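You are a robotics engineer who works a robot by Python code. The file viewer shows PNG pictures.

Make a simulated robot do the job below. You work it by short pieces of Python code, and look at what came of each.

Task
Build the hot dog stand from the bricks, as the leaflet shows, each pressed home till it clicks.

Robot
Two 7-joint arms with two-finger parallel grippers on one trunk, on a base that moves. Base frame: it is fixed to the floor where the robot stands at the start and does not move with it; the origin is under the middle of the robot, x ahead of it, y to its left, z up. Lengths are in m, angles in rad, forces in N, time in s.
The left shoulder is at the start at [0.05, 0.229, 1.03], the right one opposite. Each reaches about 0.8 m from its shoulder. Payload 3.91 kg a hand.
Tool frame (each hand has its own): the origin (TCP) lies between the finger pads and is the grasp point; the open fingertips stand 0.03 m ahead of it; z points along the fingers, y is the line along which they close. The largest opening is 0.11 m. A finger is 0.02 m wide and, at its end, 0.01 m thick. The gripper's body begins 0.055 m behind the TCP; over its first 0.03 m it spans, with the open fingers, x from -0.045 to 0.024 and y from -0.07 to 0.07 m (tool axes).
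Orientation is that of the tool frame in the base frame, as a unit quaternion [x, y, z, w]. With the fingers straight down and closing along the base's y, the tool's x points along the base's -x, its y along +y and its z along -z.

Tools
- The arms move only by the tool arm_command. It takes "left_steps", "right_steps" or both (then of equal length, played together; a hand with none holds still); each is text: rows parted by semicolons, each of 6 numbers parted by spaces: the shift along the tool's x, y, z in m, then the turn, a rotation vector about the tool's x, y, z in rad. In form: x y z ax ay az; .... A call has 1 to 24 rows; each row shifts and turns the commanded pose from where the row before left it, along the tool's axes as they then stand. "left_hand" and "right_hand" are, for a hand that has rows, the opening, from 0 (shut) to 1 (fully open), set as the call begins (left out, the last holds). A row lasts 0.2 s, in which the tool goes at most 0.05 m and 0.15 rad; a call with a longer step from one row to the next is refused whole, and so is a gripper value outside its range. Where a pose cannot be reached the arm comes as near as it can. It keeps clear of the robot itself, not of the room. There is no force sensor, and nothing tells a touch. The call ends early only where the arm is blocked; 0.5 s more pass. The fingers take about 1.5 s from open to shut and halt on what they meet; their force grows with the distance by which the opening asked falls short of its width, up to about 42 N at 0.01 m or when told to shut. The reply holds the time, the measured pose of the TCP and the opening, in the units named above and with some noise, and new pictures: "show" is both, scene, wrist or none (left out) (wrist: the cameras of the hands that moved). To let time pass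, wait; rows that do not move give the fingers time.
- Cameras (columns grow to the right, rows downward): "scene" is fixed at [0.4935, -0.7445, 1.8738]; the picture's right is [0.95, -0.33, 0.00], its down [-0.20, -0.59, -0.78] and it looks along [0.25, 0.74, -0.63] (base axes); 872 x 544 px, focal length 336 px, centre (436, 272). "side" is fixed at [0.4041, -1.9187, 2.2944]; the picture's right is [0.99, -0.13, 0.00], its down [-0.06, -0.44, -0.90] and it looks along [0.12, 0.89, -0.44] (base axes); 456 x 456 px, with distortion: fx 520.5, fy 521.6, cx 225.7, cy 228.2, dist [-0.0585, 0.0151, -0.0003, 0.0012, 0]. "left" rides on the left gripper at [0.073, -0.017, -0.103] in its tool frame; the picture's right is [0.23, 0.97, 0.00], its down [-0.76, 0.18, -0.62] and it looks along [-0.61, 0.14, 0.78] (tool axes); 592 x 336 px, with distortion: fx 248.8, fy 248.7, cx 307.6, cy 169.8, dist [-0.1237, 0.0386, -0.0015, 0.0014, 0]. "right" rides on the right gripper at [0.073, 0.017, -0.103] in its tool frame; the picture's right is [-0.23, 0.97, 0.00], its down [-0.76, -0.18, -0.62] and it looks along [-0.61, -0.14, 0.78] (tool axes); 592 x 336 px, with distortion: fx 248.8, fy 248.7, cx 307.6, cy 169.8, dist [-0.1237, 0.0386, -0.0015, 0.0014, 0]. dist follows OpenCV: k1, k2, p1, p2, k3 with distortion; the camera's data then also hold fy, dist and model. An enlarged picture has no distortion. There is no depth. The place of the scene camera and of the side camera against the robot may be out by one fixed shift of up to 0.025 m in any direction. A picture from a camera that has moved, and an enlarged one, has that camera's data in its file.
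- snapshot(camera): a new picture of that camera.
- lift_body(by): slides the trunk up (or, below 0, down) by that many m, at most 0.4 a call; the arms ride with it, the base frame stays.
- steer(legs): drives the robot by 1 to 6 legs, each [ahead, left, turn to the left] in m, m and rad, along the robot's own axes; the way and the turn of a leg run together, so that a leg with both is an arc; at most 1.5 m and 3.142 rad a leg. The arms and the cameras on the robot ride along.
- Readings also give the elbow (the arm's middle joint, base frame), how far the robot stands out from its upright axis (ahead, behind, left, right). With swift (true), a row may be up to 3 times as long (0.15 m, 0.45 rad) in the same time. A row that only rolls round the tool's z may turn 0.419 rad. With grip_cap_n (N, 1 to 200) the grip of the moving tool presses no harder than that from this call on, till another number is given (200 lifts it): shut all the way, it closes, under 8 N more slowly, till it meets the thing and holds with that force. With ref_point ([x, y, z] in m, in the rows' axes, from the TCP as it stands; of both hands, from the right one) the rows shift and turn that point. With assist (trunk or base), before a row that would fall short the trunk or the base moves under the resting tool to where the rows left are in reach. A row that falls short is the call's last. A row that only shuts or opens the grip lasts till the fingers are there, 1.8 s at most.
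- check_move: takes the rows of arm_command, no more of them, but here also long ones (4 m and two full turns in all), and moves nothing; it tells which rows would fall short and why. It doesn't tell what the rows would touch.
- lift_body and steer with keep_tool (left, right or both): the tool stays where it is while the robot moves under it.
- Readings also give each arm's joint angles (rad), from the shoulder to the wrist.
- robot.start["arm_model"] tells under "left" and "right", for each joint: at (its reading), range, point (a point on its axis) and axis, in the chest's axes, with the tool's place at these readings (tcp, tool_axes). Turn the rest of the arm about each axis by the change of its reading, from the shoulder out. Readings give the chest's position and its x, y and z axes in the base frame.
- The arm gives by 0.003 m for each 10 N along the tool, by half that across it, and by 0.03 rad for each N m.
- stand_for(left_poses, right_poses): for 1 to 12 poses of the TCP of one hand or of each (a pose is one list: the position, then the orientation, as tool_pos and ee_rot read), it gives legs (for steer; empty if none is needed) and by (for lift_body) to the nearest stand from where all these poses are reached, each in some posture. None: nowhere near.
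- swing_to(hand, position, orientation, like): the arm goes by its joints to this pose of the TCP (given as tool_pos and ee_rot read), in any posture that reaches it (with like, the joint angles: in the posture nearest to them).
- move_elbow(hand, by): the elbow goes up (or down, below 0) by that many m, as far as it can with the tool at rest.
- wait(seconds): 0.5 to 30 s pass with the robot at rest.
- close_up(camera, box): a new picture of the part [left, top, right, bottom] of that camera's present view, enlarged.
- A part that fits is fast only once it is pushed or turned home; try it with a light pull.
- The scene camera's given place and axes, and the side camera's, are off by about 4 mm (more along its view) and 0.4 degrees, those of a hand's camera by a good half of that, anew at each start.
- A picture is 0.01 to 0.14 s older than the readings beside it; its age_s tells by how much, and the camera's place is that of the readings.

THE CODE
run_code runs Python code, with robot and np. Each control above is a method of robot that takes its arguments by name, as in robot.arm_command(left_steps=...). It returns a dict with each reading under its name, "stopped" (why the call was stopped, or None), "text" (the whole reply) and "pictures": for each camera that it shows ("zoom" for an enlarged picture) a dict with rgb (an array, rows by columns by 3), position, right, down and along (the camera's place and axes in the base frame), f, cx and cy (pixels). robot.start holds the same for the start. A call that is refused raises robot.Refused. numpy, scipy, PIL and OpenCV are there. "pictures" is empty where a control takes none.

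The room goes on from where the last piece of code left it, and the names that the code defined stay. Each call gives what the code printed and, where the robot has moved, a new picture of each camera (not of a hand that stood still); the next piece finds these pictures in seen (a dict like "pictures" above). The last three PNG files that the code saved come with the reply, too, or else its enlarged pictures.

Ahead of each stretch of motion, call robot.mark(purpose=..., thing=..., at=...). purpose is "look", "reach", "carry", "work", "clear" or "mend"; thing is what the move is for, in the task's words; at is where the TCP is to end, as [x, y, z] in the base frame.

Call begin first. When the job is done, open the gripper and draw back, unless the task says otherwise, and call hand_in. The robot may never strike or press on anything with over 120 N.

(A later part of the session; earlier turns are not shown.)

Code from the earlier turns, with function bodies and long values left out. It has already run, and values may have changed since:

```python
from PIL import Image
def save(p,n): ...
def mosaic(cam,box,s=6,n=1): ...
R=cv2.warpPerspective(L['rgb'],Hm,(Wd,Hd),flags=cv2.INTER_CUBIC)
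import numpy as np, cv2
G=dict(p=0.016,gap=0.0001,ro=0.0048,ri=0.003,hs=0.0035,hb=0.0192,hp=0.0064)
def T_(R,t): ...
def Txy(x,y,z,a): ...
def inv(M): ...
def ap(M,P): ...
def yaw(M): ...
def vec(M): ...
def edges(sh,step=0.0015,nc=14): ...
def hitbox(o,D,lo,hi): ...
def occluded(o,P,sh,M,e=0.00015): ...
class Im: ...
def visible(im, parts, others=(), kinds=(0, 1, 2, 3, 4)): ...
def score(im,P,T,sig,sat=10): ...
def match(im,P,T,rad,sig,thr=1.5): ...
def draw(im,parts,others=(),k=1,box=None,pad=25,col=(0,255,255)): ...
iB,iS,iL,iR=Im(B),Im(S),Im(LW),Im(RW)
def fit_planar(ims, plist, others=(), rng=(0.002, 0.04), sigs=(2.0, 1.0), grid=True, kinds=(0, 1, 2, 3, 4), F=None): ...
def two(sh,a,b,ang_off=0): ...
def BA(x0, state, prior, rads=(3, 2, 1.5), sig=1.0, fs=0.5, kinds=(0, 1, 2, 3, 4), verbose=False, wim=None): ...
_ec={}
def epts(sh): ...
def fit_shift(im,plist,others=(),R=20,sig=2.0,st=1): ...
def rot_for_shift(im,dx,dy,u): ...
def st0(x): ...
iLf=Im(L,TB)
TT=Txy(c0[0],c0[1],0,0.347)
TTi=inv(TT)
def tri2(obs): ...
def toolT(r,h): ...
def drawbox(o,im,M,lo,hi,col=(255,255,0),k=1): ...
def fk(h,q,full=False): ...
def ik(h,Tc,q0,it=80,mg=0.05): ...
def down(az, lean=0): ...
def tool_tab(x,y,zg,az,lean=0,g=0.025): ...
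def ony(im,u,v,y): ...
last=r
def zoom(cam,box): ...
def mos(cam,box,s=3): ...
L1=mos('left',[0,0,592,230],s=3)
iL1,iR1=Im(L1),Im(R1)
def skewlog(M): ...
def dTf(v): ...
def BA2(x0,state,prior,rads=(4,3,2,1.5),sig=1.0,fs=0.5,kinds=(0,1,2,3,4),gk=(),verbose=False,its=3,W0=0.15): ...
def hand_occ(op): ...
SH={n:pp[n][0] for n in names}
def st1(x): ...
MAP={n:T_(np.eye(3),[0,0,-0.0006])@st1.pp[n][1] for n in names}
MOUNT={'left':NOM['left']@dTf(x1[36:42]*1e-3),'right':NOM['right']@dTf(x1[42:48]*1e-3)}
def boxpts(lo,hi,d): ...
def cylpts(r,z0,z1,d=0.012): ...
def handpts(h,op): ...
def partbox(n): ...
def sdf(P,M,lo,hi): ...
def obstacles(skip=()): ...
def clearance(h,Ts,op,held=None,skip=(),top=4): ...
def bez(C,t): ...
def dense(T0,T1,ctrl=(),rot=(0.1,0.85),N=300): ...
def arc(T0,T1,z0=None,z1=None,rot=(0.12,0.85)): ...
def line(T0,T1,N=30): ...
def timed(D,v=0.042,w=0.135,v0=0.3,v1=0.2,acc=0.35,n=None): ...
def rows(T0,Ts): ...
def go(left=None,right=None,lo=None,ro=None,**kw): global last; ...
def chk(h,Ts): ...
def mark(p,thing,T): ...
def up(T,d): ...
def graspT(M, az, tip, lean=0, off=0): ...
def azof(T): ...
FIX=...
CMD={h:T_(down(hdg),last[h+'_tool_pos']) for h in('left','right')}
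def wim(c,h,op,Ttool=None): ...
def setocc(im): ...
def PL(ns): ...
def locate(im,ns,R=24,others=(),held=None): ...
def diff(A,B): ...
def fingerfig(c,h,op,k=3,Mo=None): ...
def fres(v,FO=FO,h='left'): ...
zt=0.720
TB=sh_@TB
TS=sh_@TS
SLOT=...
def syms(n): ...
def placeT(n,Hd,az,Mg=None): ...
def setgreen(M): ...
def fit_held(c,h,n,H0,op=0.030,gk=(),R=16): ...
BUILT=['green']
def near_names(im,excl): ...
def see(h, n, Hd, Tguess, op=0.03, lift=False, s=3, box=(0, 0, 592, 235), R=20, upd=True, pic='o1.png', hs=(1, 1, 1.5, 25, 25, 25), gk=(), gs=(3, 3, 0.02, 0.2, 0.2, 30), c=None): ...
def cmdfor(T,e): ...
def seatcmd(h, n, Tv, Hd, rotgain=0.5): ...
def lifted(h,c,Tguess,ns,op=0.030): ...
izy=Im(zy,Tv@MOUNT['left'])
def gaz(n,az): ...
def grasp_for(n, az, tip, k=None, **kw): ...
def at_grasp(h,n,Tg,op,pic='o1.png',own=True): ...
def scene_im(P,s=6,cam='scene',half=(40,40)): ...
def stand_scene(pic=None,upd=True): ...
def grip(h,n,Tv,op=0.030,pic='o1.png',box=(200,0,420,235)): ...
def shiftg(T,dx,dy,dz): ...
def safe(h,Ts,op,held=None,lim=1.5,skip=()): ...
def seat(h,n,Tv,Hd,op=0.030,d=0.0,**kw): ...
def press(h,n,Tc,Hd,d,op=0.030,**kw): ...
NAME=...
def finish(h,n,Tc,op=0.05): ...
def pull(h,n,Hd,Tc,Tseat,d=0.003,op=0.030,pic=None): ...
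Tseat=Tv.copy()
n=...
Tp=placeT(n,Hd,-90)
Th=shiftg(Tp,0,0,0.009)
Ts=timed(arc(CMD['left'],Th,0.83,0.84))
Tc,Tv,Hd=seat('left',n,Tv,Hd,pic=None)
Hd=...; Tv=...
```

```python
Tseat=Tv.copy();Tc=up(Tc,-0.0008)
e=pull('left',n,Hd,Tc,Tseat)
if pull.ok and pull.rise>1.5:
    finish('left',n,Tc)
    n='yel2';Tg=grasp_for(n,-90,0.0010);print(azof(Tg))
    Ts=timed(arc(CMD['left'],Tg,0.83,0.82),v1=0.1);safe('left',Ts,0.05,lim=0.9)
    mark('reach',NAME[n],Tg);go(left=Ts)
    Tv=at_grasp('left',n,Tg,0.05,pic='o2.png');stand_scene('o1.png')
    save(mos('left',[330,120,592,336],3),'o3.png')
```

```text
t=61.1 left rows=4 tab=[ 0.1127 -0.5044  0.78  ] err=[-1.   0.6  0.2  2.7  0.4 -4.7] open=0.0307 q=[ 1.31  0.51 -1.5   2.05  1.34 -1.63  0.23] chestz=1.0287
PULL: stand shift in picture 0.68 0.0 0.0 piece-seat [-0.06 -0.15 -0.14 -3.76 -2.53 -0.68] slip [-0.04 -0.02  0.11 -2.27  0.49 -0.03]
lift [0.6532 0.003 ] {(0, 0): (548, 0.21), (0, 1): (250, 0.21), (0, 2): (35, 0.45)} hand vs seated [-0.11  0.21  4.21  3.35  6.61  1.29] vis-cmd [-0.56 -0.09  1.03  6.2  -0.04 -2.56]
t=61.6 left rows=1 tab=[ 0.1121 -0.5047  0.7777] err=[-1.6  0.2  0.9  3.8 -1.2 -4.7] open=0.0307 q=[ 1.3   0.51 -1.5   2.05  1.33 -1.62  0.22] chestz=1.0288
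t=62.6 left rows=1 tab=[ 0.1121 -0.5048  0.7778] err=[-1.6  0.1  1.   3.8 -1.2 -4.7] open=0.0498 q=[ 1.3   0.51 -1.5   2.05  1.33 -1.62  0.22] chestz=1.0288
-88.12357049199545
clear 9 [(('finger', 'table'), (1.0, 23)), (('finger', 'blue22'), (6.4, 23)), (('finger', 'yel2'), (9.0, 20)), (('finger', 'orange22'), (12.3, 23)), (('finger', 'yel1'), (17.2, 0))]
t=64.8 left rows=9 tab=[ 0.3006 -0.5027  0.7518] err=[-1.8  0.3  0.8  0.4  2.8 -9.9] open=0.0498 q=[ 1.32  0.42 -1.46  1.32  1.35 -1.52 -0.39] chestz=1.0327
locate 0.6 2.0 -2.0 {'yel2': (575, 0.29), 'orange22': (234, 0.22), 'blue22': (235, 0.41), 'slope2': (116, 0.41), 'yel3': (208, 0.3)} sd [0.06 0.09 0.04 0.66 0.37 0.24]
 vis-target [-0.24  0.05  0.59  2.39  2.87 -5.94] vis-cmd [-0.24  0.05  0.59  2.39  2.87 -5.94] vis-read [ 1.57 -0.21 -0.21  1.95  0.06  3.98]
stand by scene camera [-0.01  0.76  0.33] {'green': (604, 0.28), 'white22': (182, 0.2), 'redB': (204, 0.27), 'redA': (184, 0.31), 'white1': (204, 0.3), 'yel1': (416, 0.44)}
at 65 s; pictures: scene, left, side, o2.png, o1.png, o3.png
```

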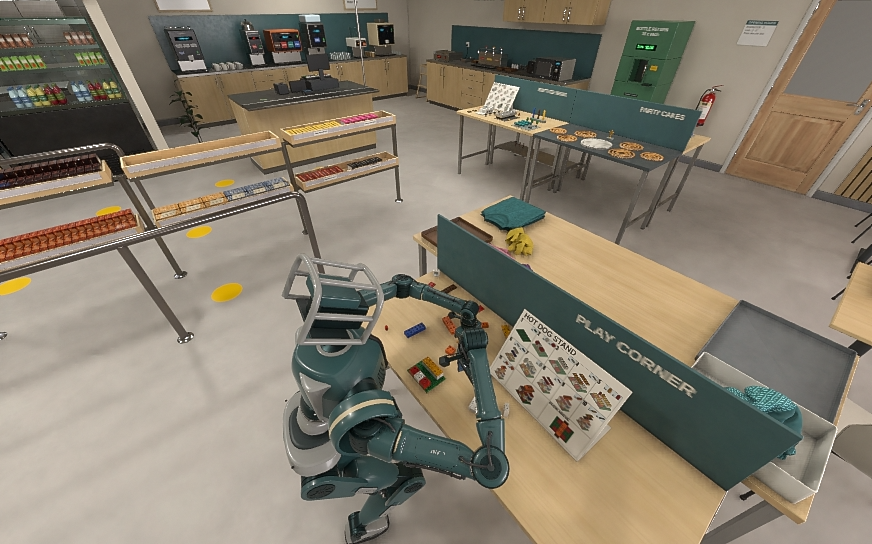

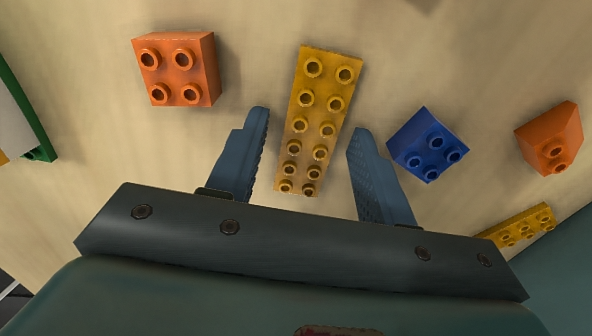

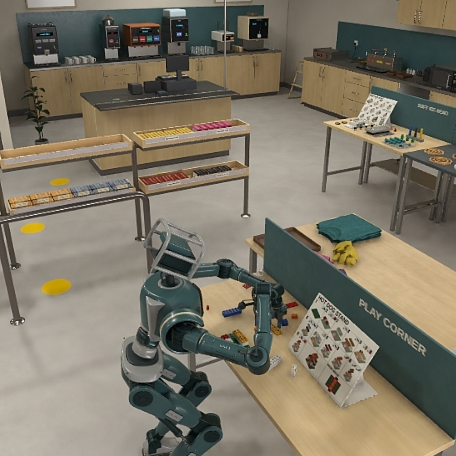

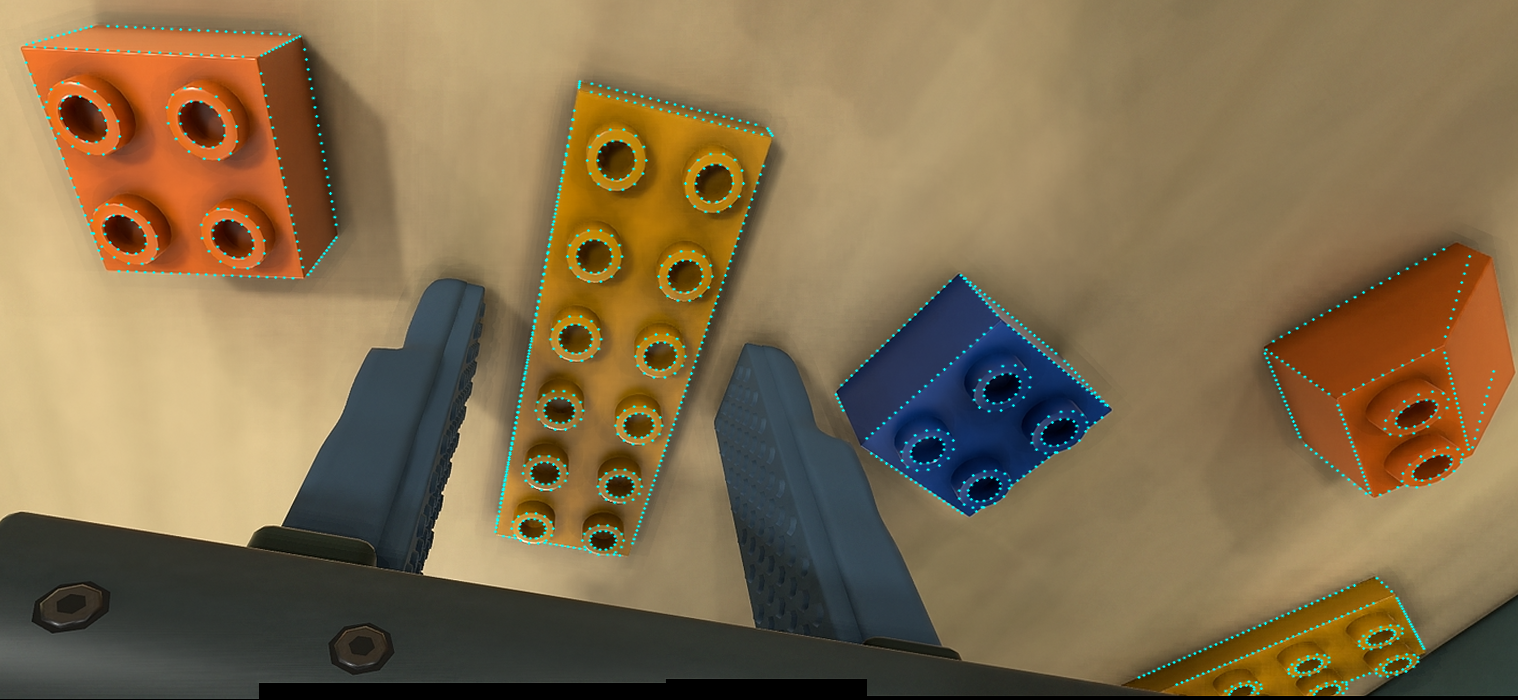

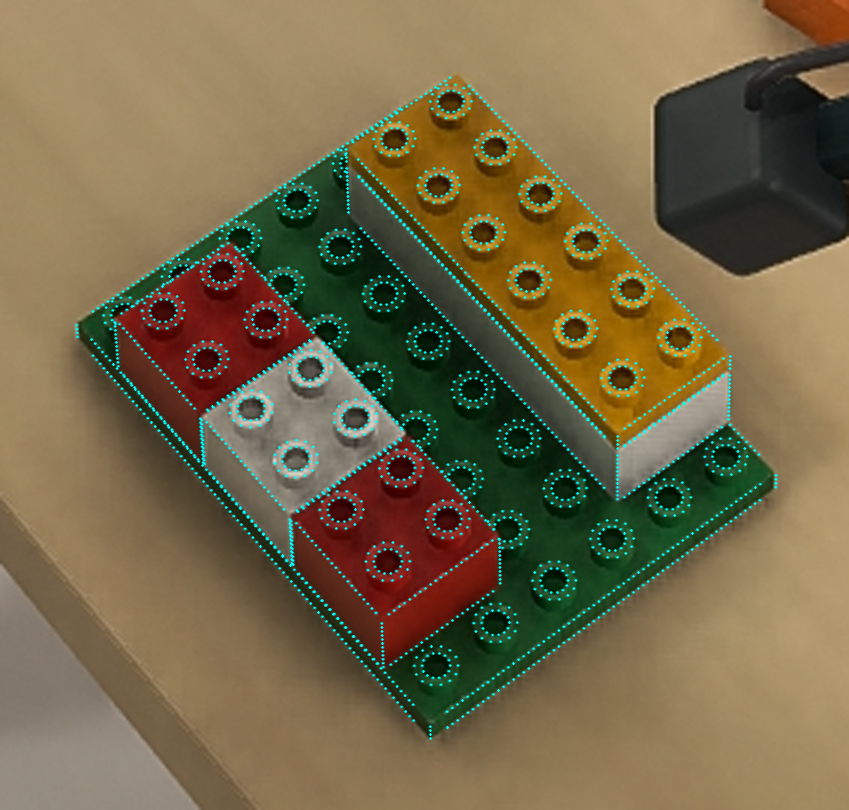

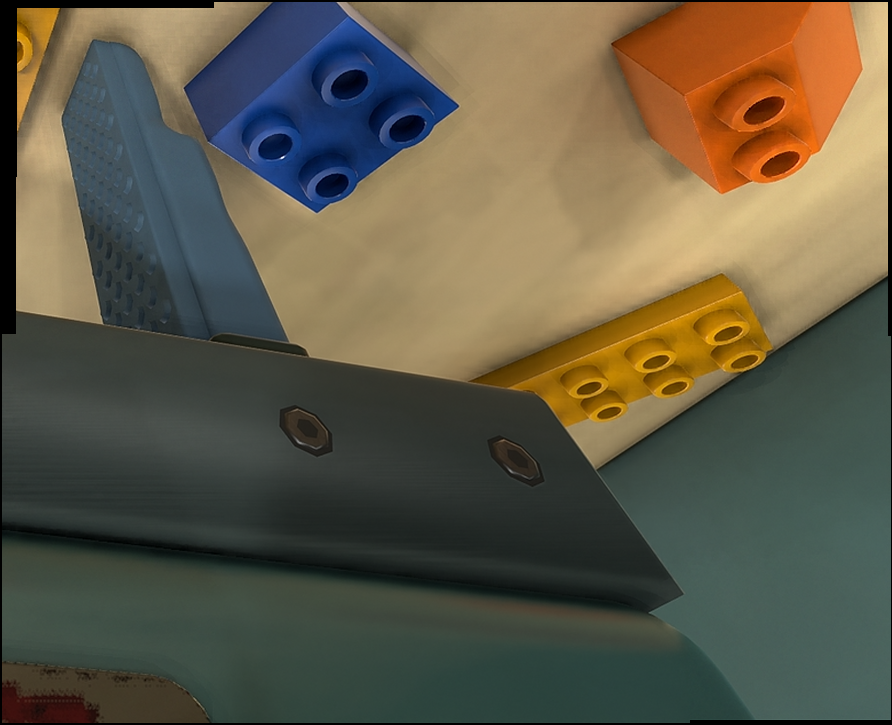

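```python
def grip(h,n,Tv,op=0.030,pic='o1.png',box=(200,0,420,235),dz=0.0):
    go(**{h:[up(CMD[h],dz)]+([up(CMD[h],dz)] if dz else []),h[0]+'o':0.0})
    c=mos(h,box,4);H0=inv(up(Tv,dz))@MAP[n]
    Hd,im=fit_held(c,h,n,H0,op);print(' vs before grip',np.round(vec(inv(H0)@Hd)*1e3,2));grip.im=im
    if pic: Image.fromarray(draw(im,[(SH[n],Hd)],pad=60)).save(pic)
    return Hd
Hd=grip('left',n,Tv,pic=None,dz=-0.001)
assert last['left_opening']>0.028 and last['left_opening']<0.032 and Hd[2,3]<0.0326
Tp=placeT(n,Hd,-90);Th=shiftg(Tp,0,0,0.009)
Ts=timed(arc(CMD['left'],Th,0.84,0.85))
safe('left',Ts,0.03,(n,Hd))
mark('carry',NAME[n],Tp)
go(left=Ts)
Tv,Hd=see('left',n,Hd,Th,pic='o1.png',hs=(0.5,0.5,0.5,8,8,8))
assert np.abs(see.e[:2]).max()<3 and 7<see.e[2]<11 and np.abs(see.e[3:]).max()<25
Tc,Tv,Hd=seat('left',n,Tv,Hd,pic=None)
if see.e[2]<3.9 and np.abs(see.e[:2]).max()<0.6:
    Tv,Hd=press('left',n,Tc,Hd,0.0145,pic='o2.png')
```

```text
t=65.8 left rows=2 tab=[ 0.3006 -0.5027  0.7515] err=[-1.8  0.3  1.5 -2.4  3.2  1.7] open=0.0306 q=[ 1.32  0.42 -1.46  1.32  1.35 -1.52 -0.38] chestz=1.0327
held yel2 0.68 -4.0 0.0 {(0, 0): (478, 0.22)} pos [-0.37 -0.13 30.95] zaxis [    3.     -5.5 -1000. ] xaxis [-1000.     -0.7    -3. ] sd [0.08 0.05 0.12 4.27 2.25 0.9 ]
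 vs before grip [ 0.24 -0.46 -0.35  2.67 -0.5  -6.68]
clear 11 [(('held', 'redA'), (4.7, 29)), (('held', 'redB'), (4.7, 29)), (('held', 'white22'), (4.7, 29)), (('finger', 'white22'), (5.5, 29)), (('finger', 'redA'), (7.9, 29))]
t=68.5 left rows=11 tab=[ 0.0492 -0.5042  0.7854] err=[-1.1  0.5 -0.1 -1.5  2.9 -2.9] open=0.0306 q=[ 1.28  0.45 -1.52  2.22  1.33 -1.67  0.44] chestz=1.0345
see 0.63 -2.0 4.0 0.7 0.0 0.0 {'green': (456, 0.36), 'white22': (17, 1.19), 'redA': (110, 0.61), 'white1': (136, 0.27), 'yel1': (445, 0.27), 'yel2': (461, 0.25), 'orange22': (241, 0.23)}
 stand moved [ 0.33 -0.36  0.    0.02  0.    0.95] sd [0.43 0.22 0.02 0.2  0.2  2.91] | vis-cmd [-0.34  0.33  0.41  1.97  3.46  0.85] vis-read [ 0.79 -0.18  0.56  3.47  0.59  3.72]
 slip in hand [ 0.1   0.05 -0.02  0.12 -0.36 -0.2 ] | PIECE-SEAT (table axes) [-0.03  0.66  9.39  1.6   3.36 -0.3 ]
t=69.5 left rows=4 tab=[ 0.0492 -0.5031  0.7789] err=[-1.1  2.2  2.7 -2.1 -3.8 -5.8] open=0.0306 q=[ 1.27  0.45 -1.53  2.21  1.3  -1.66  0.44] chestz=1.0347
see 0.65 0.0 -2.0 0.7 0.0 0.0 {'green': (494, 0.34), 'white22': (12, 0.73), 'redA': (108, 0.42), 'white1': (120, 0.29), 'yel1': (444, 0.26), 'yel2': (459, 0.24), 'orange22': (245, 0.24)}
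 stand moved [ 0.67  0.33  0.    0.01  0.01 -2.02] sd [0.42 0.21 0.02 0.2  0.2  2.88] | vis-cmd [-0.22 -0.22  3.76 -2.78 -3.76  0.67] vis-read [ 0.83 -2.42  1.01 -0.67  0.07  6.49]
 slip in hand [ 0.    0.   -0.    0.34 -0.04  0.05] | PIECE-SEAT (table axes) [ 0.   -0.1   3.34 -3.99 -5.88  1.73]
t=70.7 left rows=5 tab=[ 0.05   -0.5037  0.7745] err=[-0.3  1.6 12.8 -8.2 -5.7 -3. ] open=0.0307 q=[ 1.26  0.46 -1.54  2.21  1.28 -1.65  0.44] chestz=1.0332
see 0.64 0.0 0.0 0.69 0.0 1.0 {'green': (545, 0.3), 'white22': (16, 0.6), 'redA': (93, 0.41), 'white1': (111, 0.33), 'yel1': (445, 0.28), 'yel2': (447, 0.22), 'orange22': (232, 0.23)}
 stand moved [ 0.04  0.13  0.    0.01  0.01 -0.39] sd [0.43 0.21 0.02 0.2  0.2  2.94] | vis-cmd [-0.1  -0.32 14.54 -4.58 -7.   -0.12] vis-read [ 0.21 -1.93  1.69  3.57 -1.33  2.93]
 slip in hand [ 0.01  0.01  0.24 -2.38  1.92  0.38] | PIECE-SEAT (table axes) [ 0.1  -0.23 -0.13 -3.9  -6.71  1.72]
at 71 s; pictures: scene, left, side, o1.png, o2.png
```

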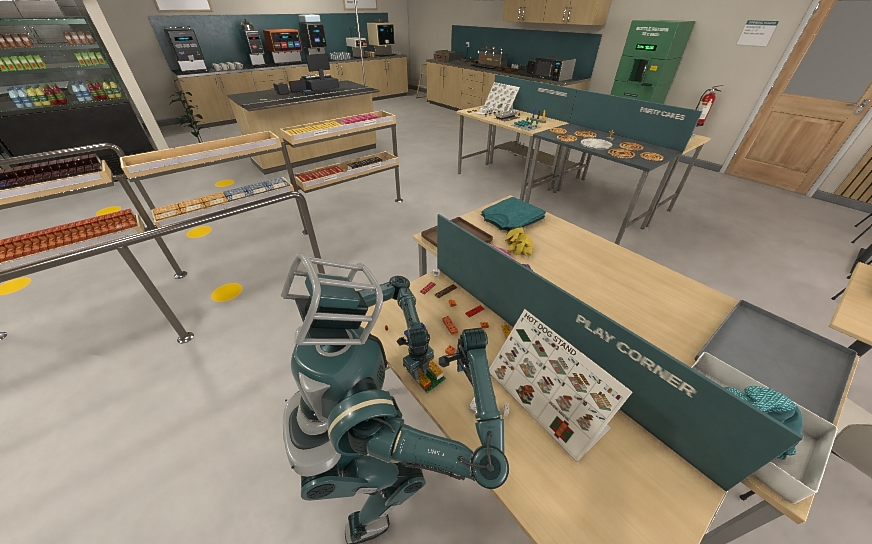

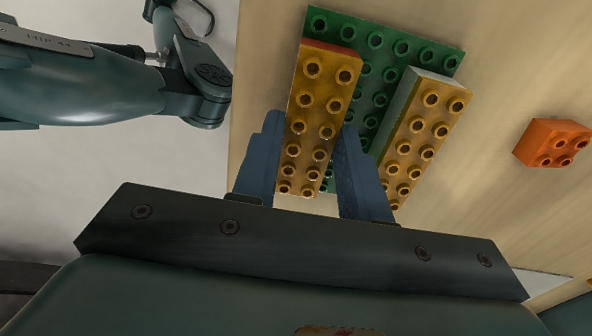

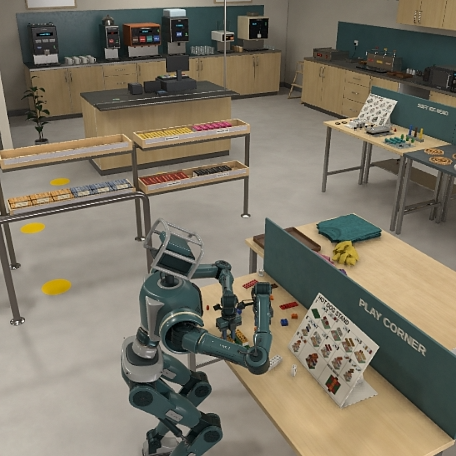

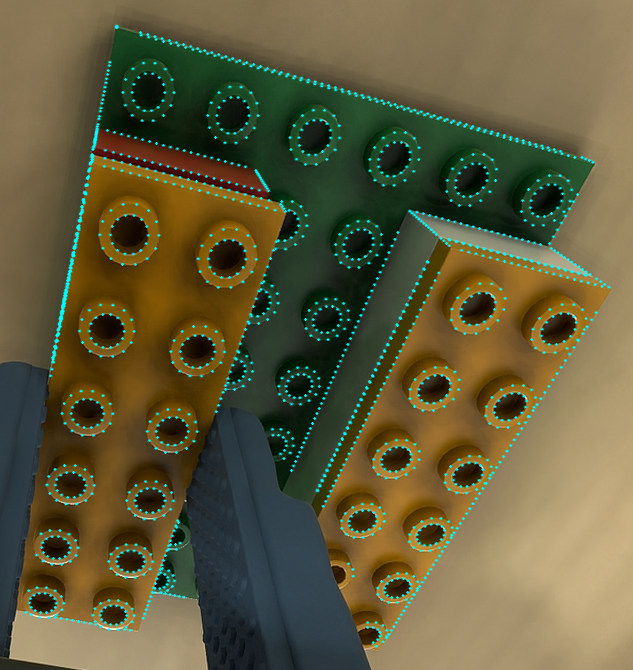

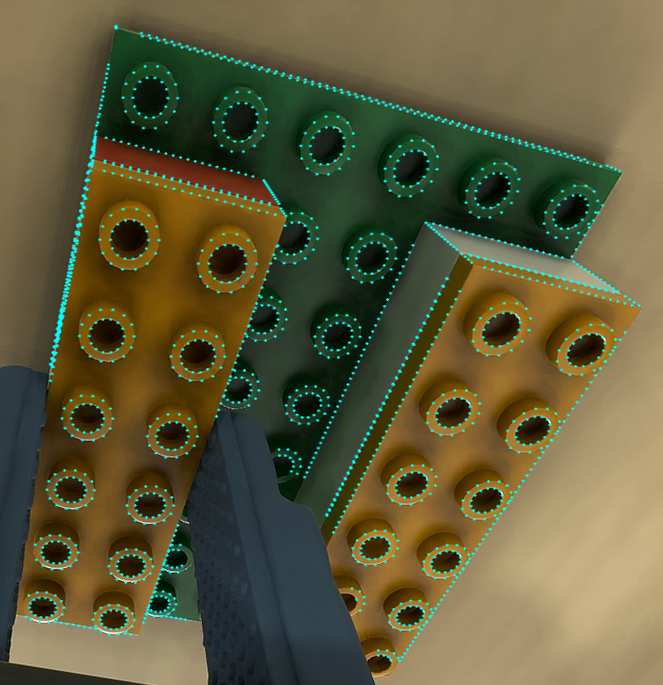

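```python
def panel(pts,box,ns,k=3):
    X=np.array([p[0]+(1,) for p in pts],float);U=np.array([p[1] for p in pts],float)
    A_=np.linalg.lstsq(X,U,rcond=None)[0];print('res',np.abs(X@A_-U).max())
    x0,y0,x1,y1=box;o=cv2.resize(R[y0:y1,x0:x1],None,fx=k,fy=k,interpolation=cv2.INTER_CUBIC);o=(255*(o/255.)**0.75).astype(np.uint8)
    for n_ in ns:
        P,T,K=edges(SH[n_],nc=24);P=ap(SLOT[n_],P[K!=4])*1e3;u=(np.c_[P,np.ones(len(P))]@A_-[x0,y0])*k
        for x,y in u: cv2.circle(o,(int(x),int(y)),1,(0,255,255),-1)
    return o
o7=panel([((-64,-48,0),(534,150+836)),((64,-48,0),(800,150+930)),((64,48,0),(938,150+829)),((-48,16,70.4),(661,150+647)),((48,16,70.4),(860,150+716)),((48,48,70.4),(906,150+681)),((48,-48,6.4),(767,150+908))],(520,740,960,1090),['redR','yelR'])
of=panel([((-64,-48,0),(607/0.8,1100+278/0.8)),((64,-48,0),(825/0.8,1100+356/0.8)),((64,48,0),(939/0.8,1100+272/0.8)),((-48,-48,76.8),(636/0.8,1100+163/0.8)),((48,-48,76.8),(798/0.8,1100+223/0.8)),((48,48,76.8),(912/0.8,1100+139/0.8))],(740,1120,1200,1560),['redR','yelR','win2','slope2','brown'])
Image.fromarray(o7).save('o1.png');Image.fromarray(of).save('o2.png')
```

```text
res 1.3076704366094418
res 0.7947019867631298
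at 71 s; pictures: o1.png, o2.png
```

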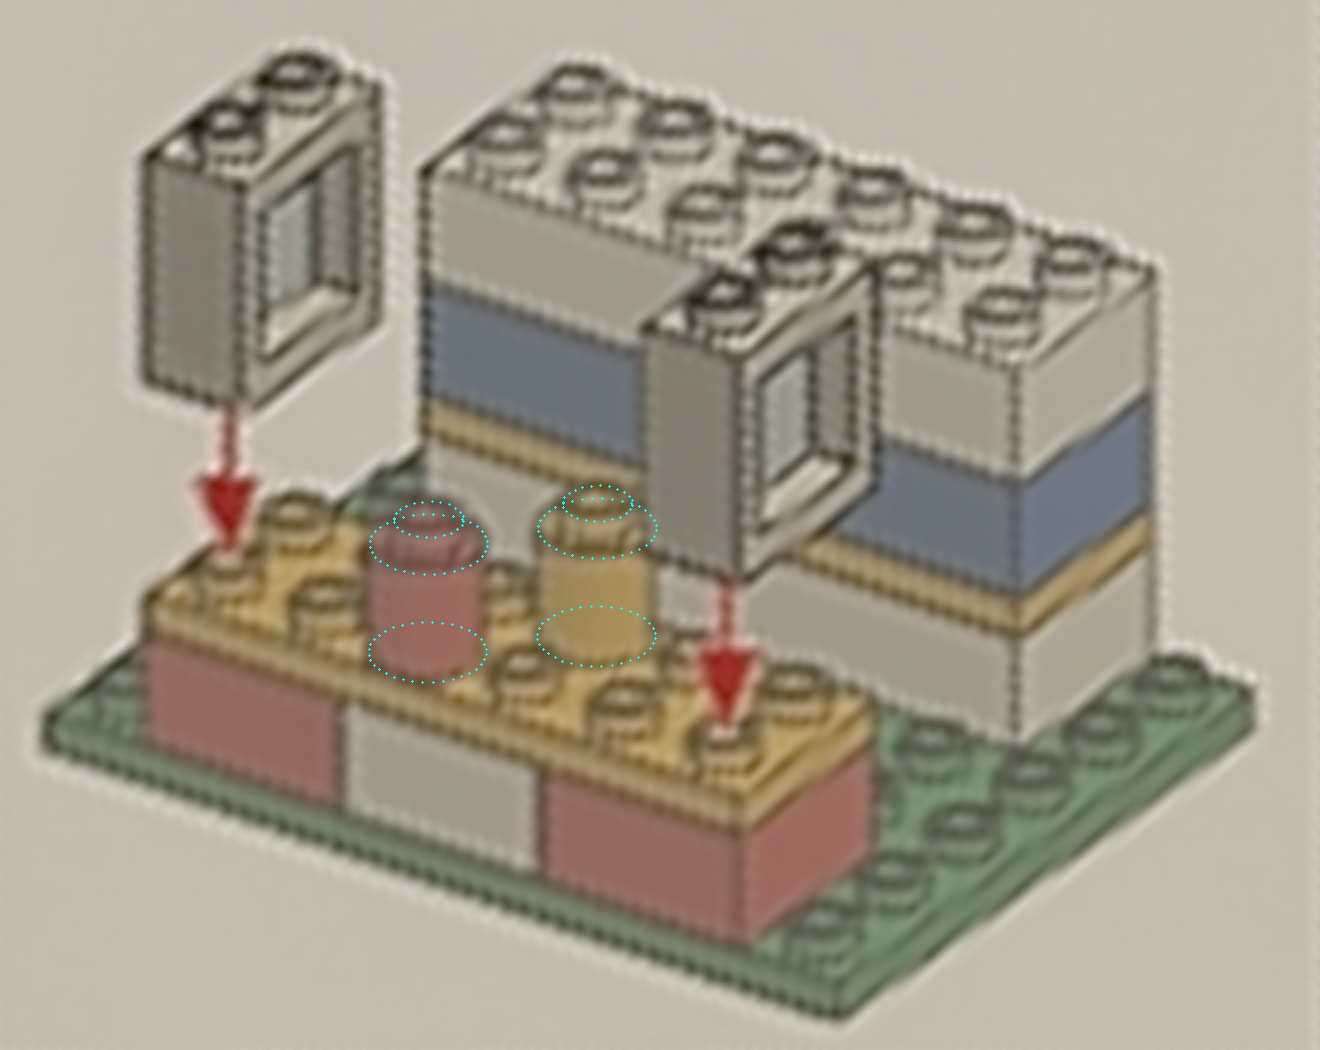

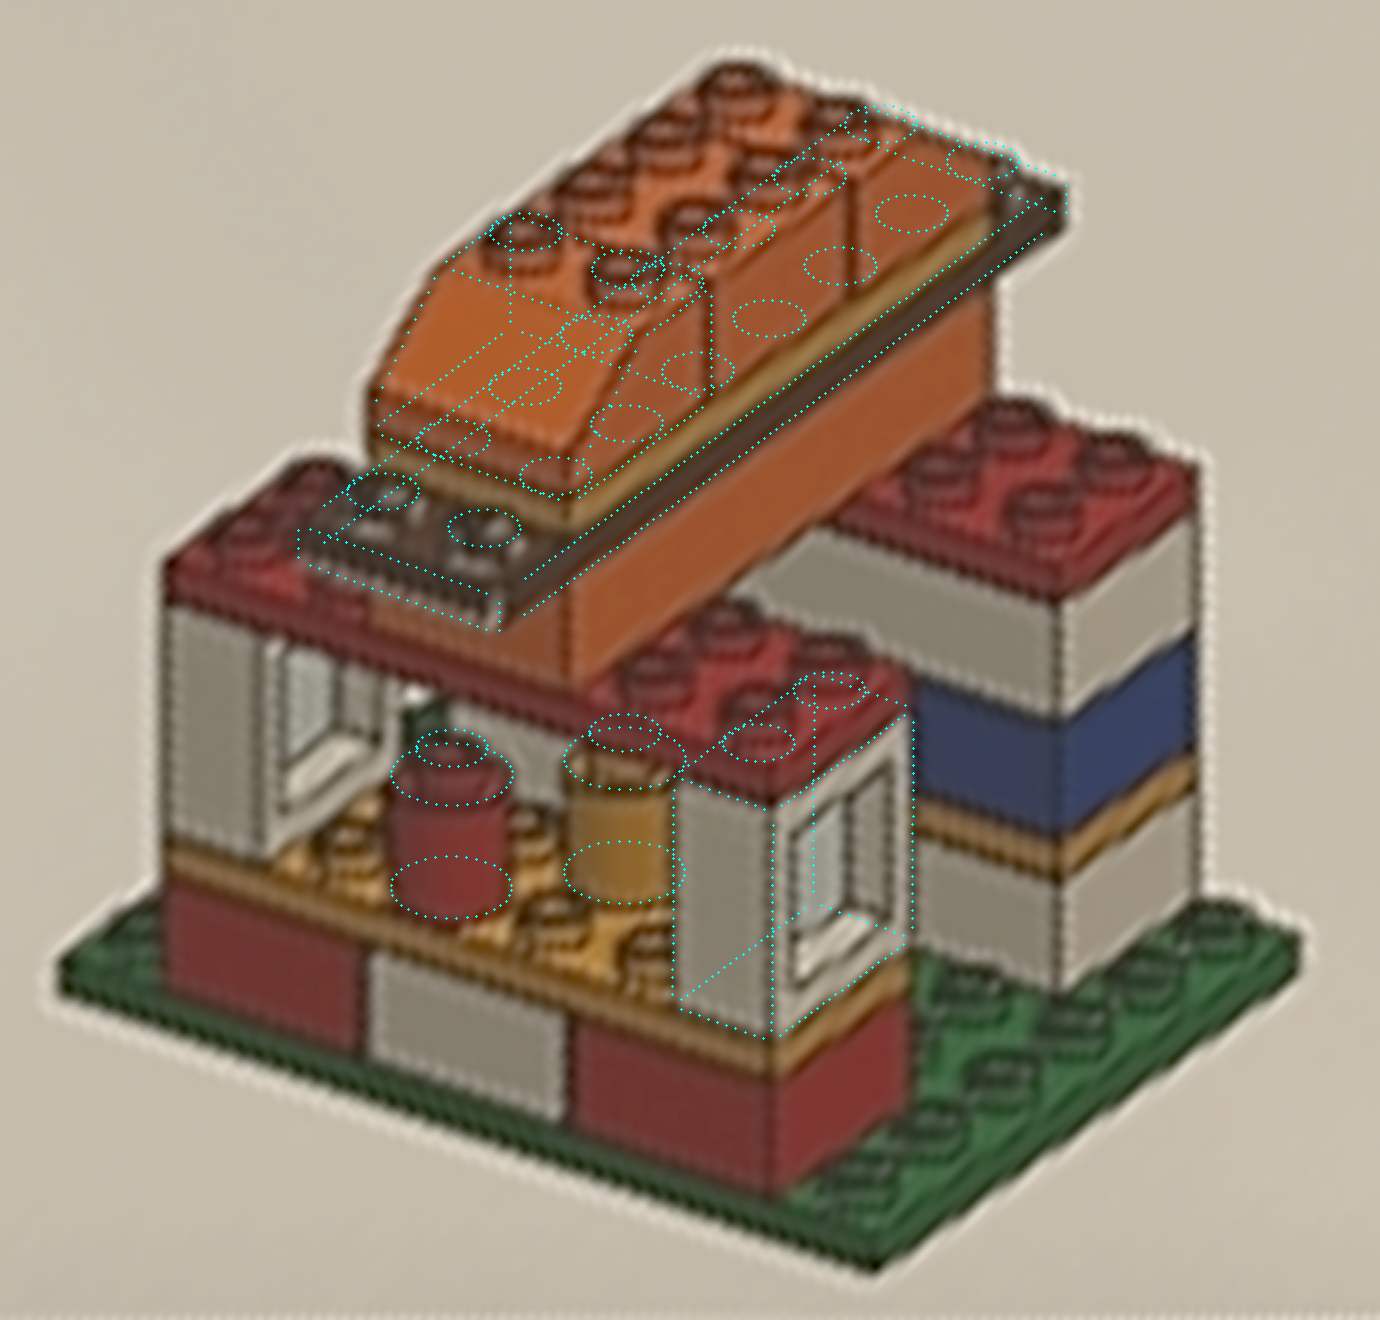

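```python
G['hl']=0.0066;_ec.clear()
iL1.T=T_(np.eye(3),[0,0,-0.0012])@iL1.T if not hasattr(iL1,'sh') else iL1.T;iL1.sh=1
iB.T=TB.copy();iS.T=TS.copy();iLf.T=TB.copy()
tb=lambda P:ap(TTi,P)
print('divider',tb(iL1.onz(980,680,zt)),tb(iL1.onz(1300,675,zt)),tb(iL1.onz(1520,671,zt)),tb(iB.onz(1000,425,zt)),tb(iB.onz(800,268,zt)),tb(iB.onz(553.5,81,zt)),tb(izy.onz(385,296,zt)),tb(izy.onz(510,240,zt)))
print('leaflet foot',tb(iL1.onz(481,328,zt)),tb(iLf.onz(24,414,zt)),tb(iLf.onz(560,962,zt)))
def rayv(im,u,v): return im.T[:3,:3]@np.array([(u-im.cx)/im.f,(v-im.cy)/im.f,1])
nrm=np.cross(rayv(iL1,481,329),rayv(iL1,414,562));d=rayv(iB,1080,325);o=iB.T[:3,3]
print('top',tb(o+d*((iL1.T[:3,3]-o)@nrm)/(d@nrm)),tb(tri2([(iB,1080,325),(iS,897,225)])))
Image.fromarray(cv2.resize(L1['rgb'][300:640,330:640],None,fx=3,fy=3,interpolation=cv2.INTER_CUBIC)).save('o1.png')
save(mosaic('side',[325,335,395,410]),'o2.png')
```

```text
divider [ 0.5468 -0.4212  0.72  ] [ 0.5486 -0.1969  0.72  ] [ 0.5492 -0.045   0.72  ] [ 0.5461 -0.5417  0.72  ] [ 0.5489 -0.3217  0.72  ] [0.5471 0.0015 0.72  ] [ 0.5472 -0.7826  0.72  ] [ 0.5402 -0.6972  0.72  ]
leaflet foot [ 0.2859 -0.6503  0.72  ] [ 0.2875 -0.6443  0.72  ] [ 0.2645 -1.0656  0.72  ]
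top [ 0.4425 -0.6502  0.9763] [ 0.4345 -0.6548  0.9847]
at 71 s; pictures: o1.png, o2.png
```

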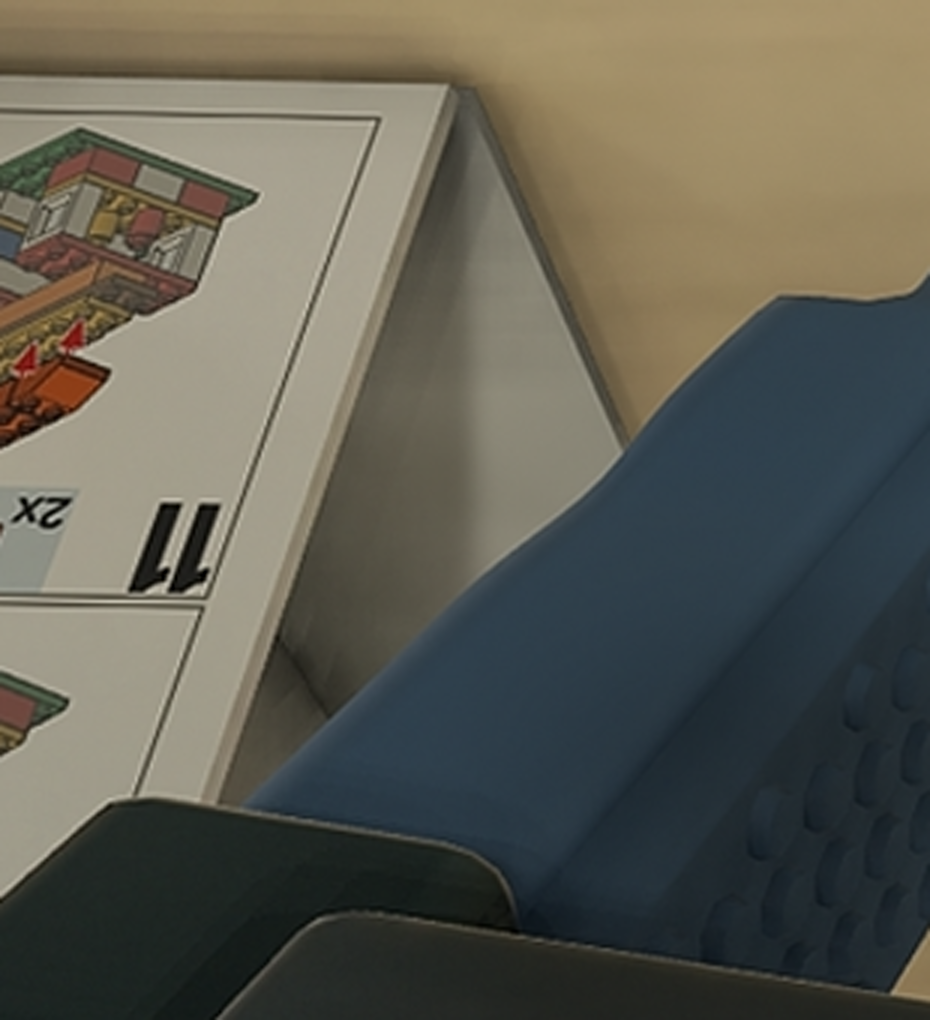

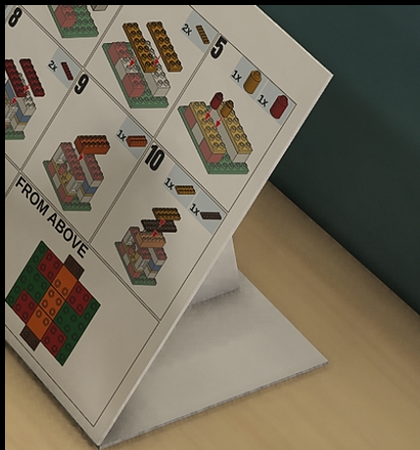

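```python
lf0=np.array([0.286,-0.645,zt]);lf1=np.array([0.2645,-1.0656,zt]);lt=np.array([0.438,-0.6515,0.981])
ey=(lf0-lf1)/np.linalg.norm(lf0-lf1);ez=(lt-lf0)-ey*((lt-lf0)@ey);Lz=np.linalg.norm(ez);ez/=Lz;ex=np.cross(ey,ez)
FIX['leaflet']=(TT@T_(np.array([ex,ey,ez]).T,lf0),np.array([-0.003,-0.425,0]),np.array([0.008,0.002,Lz+0.003]))
FIX['divider']=(TT@Txy(0.5455,-0.66,0,-0.004),np.array([0,-0.8,zt]),np.array([0.03,0.665,1.075]))
FIX['flap']=(TT@Txy(0.286,-0.646,zt,-0.051),np.array([0,-0.42,0]),np.array([0.189,0,0.003]))
FIX['strut']=(TT@Txy(0.286,-0.646,zt,-0.051),np.array([0.08,-0.32,0]),np.array([0.17,-0.10,0.2]))
def chestT(r): return T_(np.array(r['chest axes']).T,r['chest position'])
def armclear(h,T,C,q0):
    q,e=ik(h,inv(C)@T,q0);E,p,a=fk(h,q,True);p=ap(C,p);out={}
    for nm,A_,B_,rad in(('fore',p[3],p[5],0.045),('upper',p[1],p[3],0.06)):
        P=A_+(B_-A_)*np.linspace(0,1,30)[:,None]
        for k,(M,lo,hi) in obstacles().items(): out[(nm,k)]=round(float(sdf(P,M,lo,hi).min()-rad)*1e3)
    return q,e,np.linalg.norm(p[5]-p[1]),sorted(out.items(),key=lambda kv:kv[1])[:1]
def leanT(n,az,lean,low,off=0.0):
    # low: height of the fingertip's lowest corner over the piece's bottom
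    y=np.degrees(yaw(TTi@MAP[n]));return graspT(MAP[n],az-y,low+0.01*abs(np.sin(np.radians(lean))),lean,off)
C0=chestT(last);print(tb(C0[:3,3]),tb(ap(C0,[0.05,0.229,0])),tb(np.array(last['left_elbow'])))
C1=C0@Txy(0.09,0,0,0)
ql=np.array([1.32,0.42,-1.46,1.32,1.35,-1.52,-0.39])
for az in(-30,-38,-45,-55):
    for lean in(28,34,40):
        T=leanT('yelR',az,lean,0.006,0.002)
        cl=[c for c in clearance('left',[T],0.030,skip=('yelR','table','flap'),top=3)]
        q,e,d,ac=armclear('left',T,C1,ql);print(az,lean,[(k,v[0]) for k,v in cl],round(e,3),round(d,3),ac,np.round(q,1))
```

```text
[-0.2467 -0.4746  1.0332] [-0.1392 -0.2663  1.0333] [ 0.1598 -0.2239  0.945 ]
-30 28 [(('wrist', 'leaflet'), -5.3), (('finger', 'divider'), 11.9), (('body', 'divider'), 19.4)] 0.0 0.582 [(('fore', 'leaflet'), -1)] [ 1.3  0.  -1.4  0.8  1.  -1.1  0.5]
-30 34 [(('wrist', 'leaflet'), -3.5), (('finger', 'divider'), 12.3), (('body', 'divider'), 27.1)] 0.0 0.565 [(('fore', 'leaflet'), 8)] [ 1.3  0.1 -1.4  0.9  0.9 -1.   0.6]
-30 40 [(('wrist', 'leaflet'), 1.3), (('finger', 'divider'), 12.9), (('body', 'leaflet'), 25.8)] 0.0 0.55 [(('fore', 'leaflet'), 16)] [ 1.2  0.2 -1.4  1.   0.8 -0.9  0.7]
-38 28 [(('wrist', 'leaflet'), 3.7), (('finger', 'divider'), 9.8), (('body', 'divider'), 11.4)] 0.0 0.582 [(('fore', 'leaflet'), 12)] [ 1.3  0.1 -1.4  0.7  1.1 -1.   0.3]
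-38 34 [(('wrist', 'leaflet'), 9.5), (('finger', 'divider'), 10.2), (('body', 'divider'), 18.4)] 0.0 0.565 [(('fore', 'leaflet'), 22)] [ 1.2  0.1 -1.4  0.9  1.  -1.   0.4]
-38 40 [(('finger', 'divider'), 10.7), (('wrist', 'leaflet'), 17.8), (('body', 'divider'), 25.2)] 0.0 0.55 [(('fore', 'leaflet'), 33)] [ 1.2  0.2 -1.4  1.   0.9 -0.9  0.5]
-45 28 [(('body', 'divider'), 4.7), (('finger', 'divider'), 8.4), (('wrist', 'leaflet'), 13.0)] 0.0 0.584 [(('fore', 'leaflet'), 23)] [ 1.3  0.1 -1.3  0.7  1.2 -1.   0.1]
-45 34 [(('finger', 'divider'), 8.8), (('body', 'divider'), 11.0), (('wrist', 'leaflet'), 21.4)] 0.0 0.568 [(('fore', 'leaflet'), 35)] [ 1.2  0.2 -1.3  0.9  1.1 -0.9  0.2]
-45 40 [(('finger', 'divider'), 9.2), (('body', 'divider'), 17.2), (('finger', 'yel3'), 30.2)] 0.0 0.553 [(('fore', 'leaflet'), 46)] [ 1.2  0.2 -1.3  1.   1.  -0.8  0.3]
-55 28 [(('body', 'divider'), -4.0), (('finger', 'divider'), 7.0), (('wrist', 'leaflet'), 28.7)] 0.0 0.59 [(('fore', 'leaflet'), 38)] [ 1.3  0.1 -1.3  0.7  1.3 -1.  -0.2]
-55 34 [(('body', 'divider'), 1.1), (('finger', 'divider'), 7.3), (('finger', 'yel3'), 35.8)] 0.0 0.575 [(('fore', 'leaflet'), 52)] [ 1.2  0.2 -1.3  0.8  1.2 -0.9 -0.1]
-55 40 [(('body', 'divider'), 6.1), (('finger', 'divider'), 7.7), (('finger', 'yel3'), 33.3)] 0.0 0.562 [(('fore', 'leaflet'), 65)] [ 1.2  0.2 -1.3  0.9  1.2 -0.8 -0. ]
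at 71 s; pictures: none, as the robot has not moved
```

```python
Tseat=Tv.copy()
e=pull('left',n,Hd,Tc,Tseat)
assert pull.ok and pull.rise>1.5
finish('left',n,Tc)
n='yelR';Tg=leanT(n,-43,37,0.006,0.004)
Tpre=Tg@T_(np.eye(3),[0,0,-0.065]);STEP=0.08
fw=chestT(last)[:3,0]*[1,1,0]
Tw=T_(np.eye(3),-fw*STEP)@Tpre;print(tb(Tw[:3,3]),tb(Tpre[:3,3]))
print(clearance('left',line(Tw,Tpre,10),0.032),clearance('left',line(Tpre,Tg,10),0.032,skip=('yelR',)))
Ts=timed(arc(CMD['left'],Tw,0.85,None,rot=(0.15,1.0)),v1=0.3);safe('left',Ts,0.05,lim=5)
print(tb(np.array(last['right_tool_pos'])+fw*STEP),clearance('right',[T_(np.eye(3),fw*STEP)@toolT(last,'right')],0.11))
```

```text
t=71.7 left rows=4 tab=[ 0.0485 -0.5062  0.778 ] err=[-1.8 -0.8 -1.2 -2.8  0.6 -3. ] open=0.0306 q=[ 1.27  0.45 -1.53  2.21  1.3  -1.66  0.44] chestz=1.0325
PULL: stand shift in picture 0.65 2.0 0.0 piece-seat [ 0.08 -0.21 -0.04 -4.3  -4.89  1.43] slip [-0.05  0.    0.18  0.25  1.69  0.17]
lift [0.6553 0.002 ] {(0, 0): (241, 0.24)} hand vs seated [-0.31  0.2   2.52  1.25  2.23  0.81] vis-cmd [-0.41 -0.12 -0.44 -3.32 -4.77  0.69]
t=72.4 left rows=1 tab=[ 0.0486 -0.504   0.7773] err=[-1.7  1.4  1.1 -4.9 -3.3 -4.7] open=0.0306 q=[ 1.29  0.45 -1.54  2.22  1.31 -1.64  0.45] chestz=1.028
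t=73.1 left rows=1 tab=[ 0.0484 -0.5038  0.7772] err=[-1.9  1.6  1.  -4.4 -0.6 -3. ] open=0.0498 q=[ 1.29  0.45 -1.54  2.22  1.31 -1.64  0.45] chestz=1.0281
[ 0.3957 -0.5998  0.8079] [ 0.4729 -0.6205  0.8079]
[(('body', 'leaflet'), (5.9, 4)), (('finger', 'leaflet'), (27.6, 0)), (('finger', 'divider'), (36.0, 9)), (('wrist', 'leaflet'), (42.2, 9))] [(('finger', 'table'), (6.0, 9)), (('finger', 'divider'), (7.2, 9)), (('body', 'leaflet'), (13.1, 3)), (('body', 'divider'), (14.9, 9))]
clear 14 [(('finger', 'leaflet'), (14.6, 34)), (('finger', 'yel2'), (17.5, 0)), (('finger', 'yel1'), (19.5, 0)), (('finger', 'white22'), (23.4, 0)), (('body', 'leaflet'), (23.6, 38))]
[ 0.1566 -0.7578  0.9615] [(('finger', 'win2'), (173.7, 0)), (('finger', 'strut'), (185.5, 0)), (('finger', 'white2'), (188.0, 0)), (('finger', 'leaflet'), (189.9, 0))]
at 73 s; pictures: scene, left, side, 668_zoom.png, 669_zoom.png, 670_zoom.png
```

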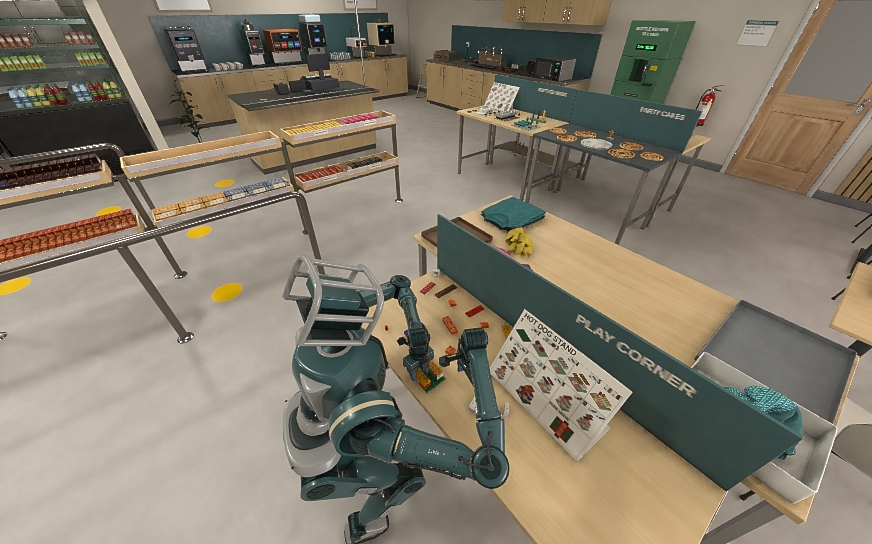

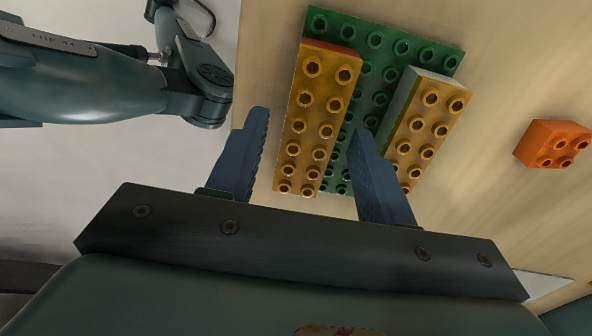

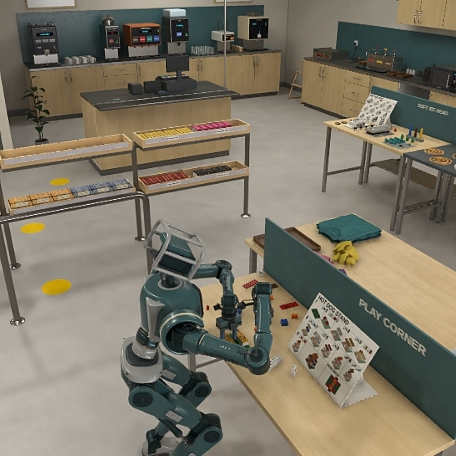

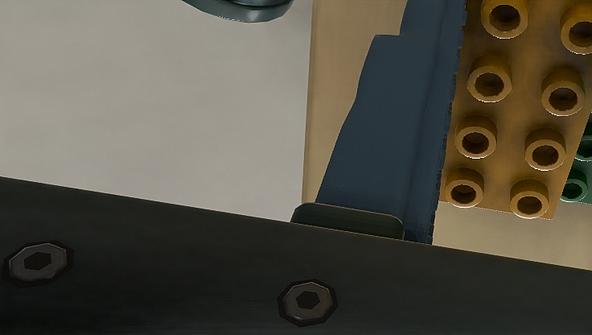

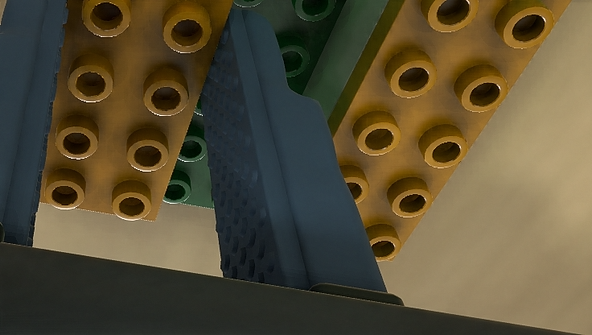

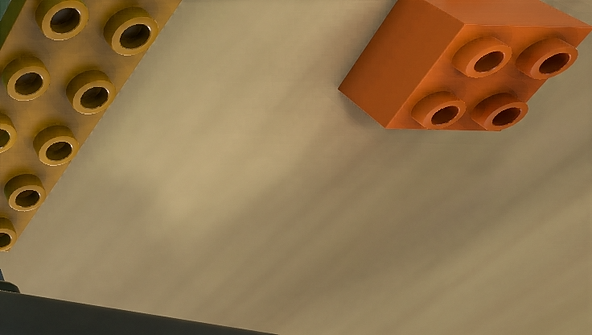

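```python
def shiftt(T,dx,dy,dz): return T_(np.eye(3),TT[:3,:3]@[dx,dy,dz])@T
Tpre=shiftt(Tg,-0.025,0.065,0.035);Tw=T_(np.eye(3),-fw*STEP)@Tpre
Dn=dense(Tpre,Tg,[shiftt(Tg,-0.016,0.018,0.018)[:3,3]],N=30)
print(clearance('left',line(Tw,Tpre,10),0.032),clearance('left',Dn,0.032,top=6),sep='\n')
Ts=timed(arc(CMD['left'],Tw,0.86,None,rot=(0.15,1.0)),v1=0.3);safe('left',Ts,0.05,lim=10)
assert clearance('left',line(Tw,Tpre,10),0.032)[0][1][0]>20
mark('reach',NAME[n],Tg)
go(left=Ts,lo=0.05)
def step(leg):
    global last
    C0=chestT(last);r=robot.steer(legs=[[float(v) for v in leg]]);print(r['text'].split('left_opening')[0],r['stopped']);C1=chestT(r)
    D=C1@inv(C0);D=Txy(*D[:2,3],0,yaw(D));last=r
    for h in CMD: CMD[h]=D@CMD[h];print(h,'read-cmd',diff(toolT(r,h),CMD[h]))
    print('robot',tb(C1[:3,3]),np.degrees(yaw(TTi@C1)));return r
step([STEP,0,0])
c=mos('left',(0,0,592,235),3);im=wim(c,'left',0.05,CMD['left']);ns=near_names(im,[]);print(ns)
Tv=locate(im,ns);print(diff(Tv,CMD['left']),diff(Tv,toolT(last,'left')))
Image.fromarray(draw(im,PL(ns),box=[0,0,c['rgb'].shape[1],c['rgb'].shape[0]])).save('o1.png')
```

```text
[(('finger', 'yel3'), (30.3, 7)), (('finger', 'divider'), (32.5, 9)), (('body', 'divider'), (40.1, 9)), (('finger', 'table'), (41.0, 1))]
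[(('finger', 'yelR'), (2.8, 22)), (('finger', 'table'), (6.0, 29)), (('finger', 'divider'), (7.2, 29)), (('finger', 'flap'), (14.8, 23)), (('body', 'divider'), (14.9, 29)), (('wrist', 'leaflet'), (21.5, 29))]
clear 14 [(('finger', 'yel2'), (18.8, 0)), (('finger', 'yel1'), (20.8, 0)), (('finger', 'white22'), (24.8, 0)), (('finger', 'redA'), (25.6, 0)), (('finger', 'redB'), (25.6, 0))]
t=77.0 left rows=14 tab=[ 0.3971 -0.5601  0.7915] err=[-2.2  1.4  0.5  0.1  4.1 -3. ] open=0.0498 q=[ 1.22  0.44 -1.29  1.31  1.01 -1.    0.39] chestz=1.0323
time: 78.3
left_tool_pos: [1.095, 0.0616, 0.7909]
left_ee_rot: [0.19, 0.93, -0.063, 0.309]
 None
left read-cmd [-2.82  0.09 -0.08  3.08  2.95  0.52]
right read-cmd [ 0.36 -2.05  1.    0.    0.   -1.17]
robot [-0.1675 -0.4961  1.0316] -14.994286114506243
['yel3', 'yelR']
locate 0.59 4.0 4.0 {'yel3': (506, 0.34), 'yelR': (13, 0.65)} sd [0.44 0.38 0.19 2.34 2.44 1.32]
[-2.31  0.57  1.15 -0.26  7.3  -5.04] [ 0.51  0.48  1.23 -3.35  4.35 -5.55]
at 78 s; pictures: scene, right, left, side, o1.png
```

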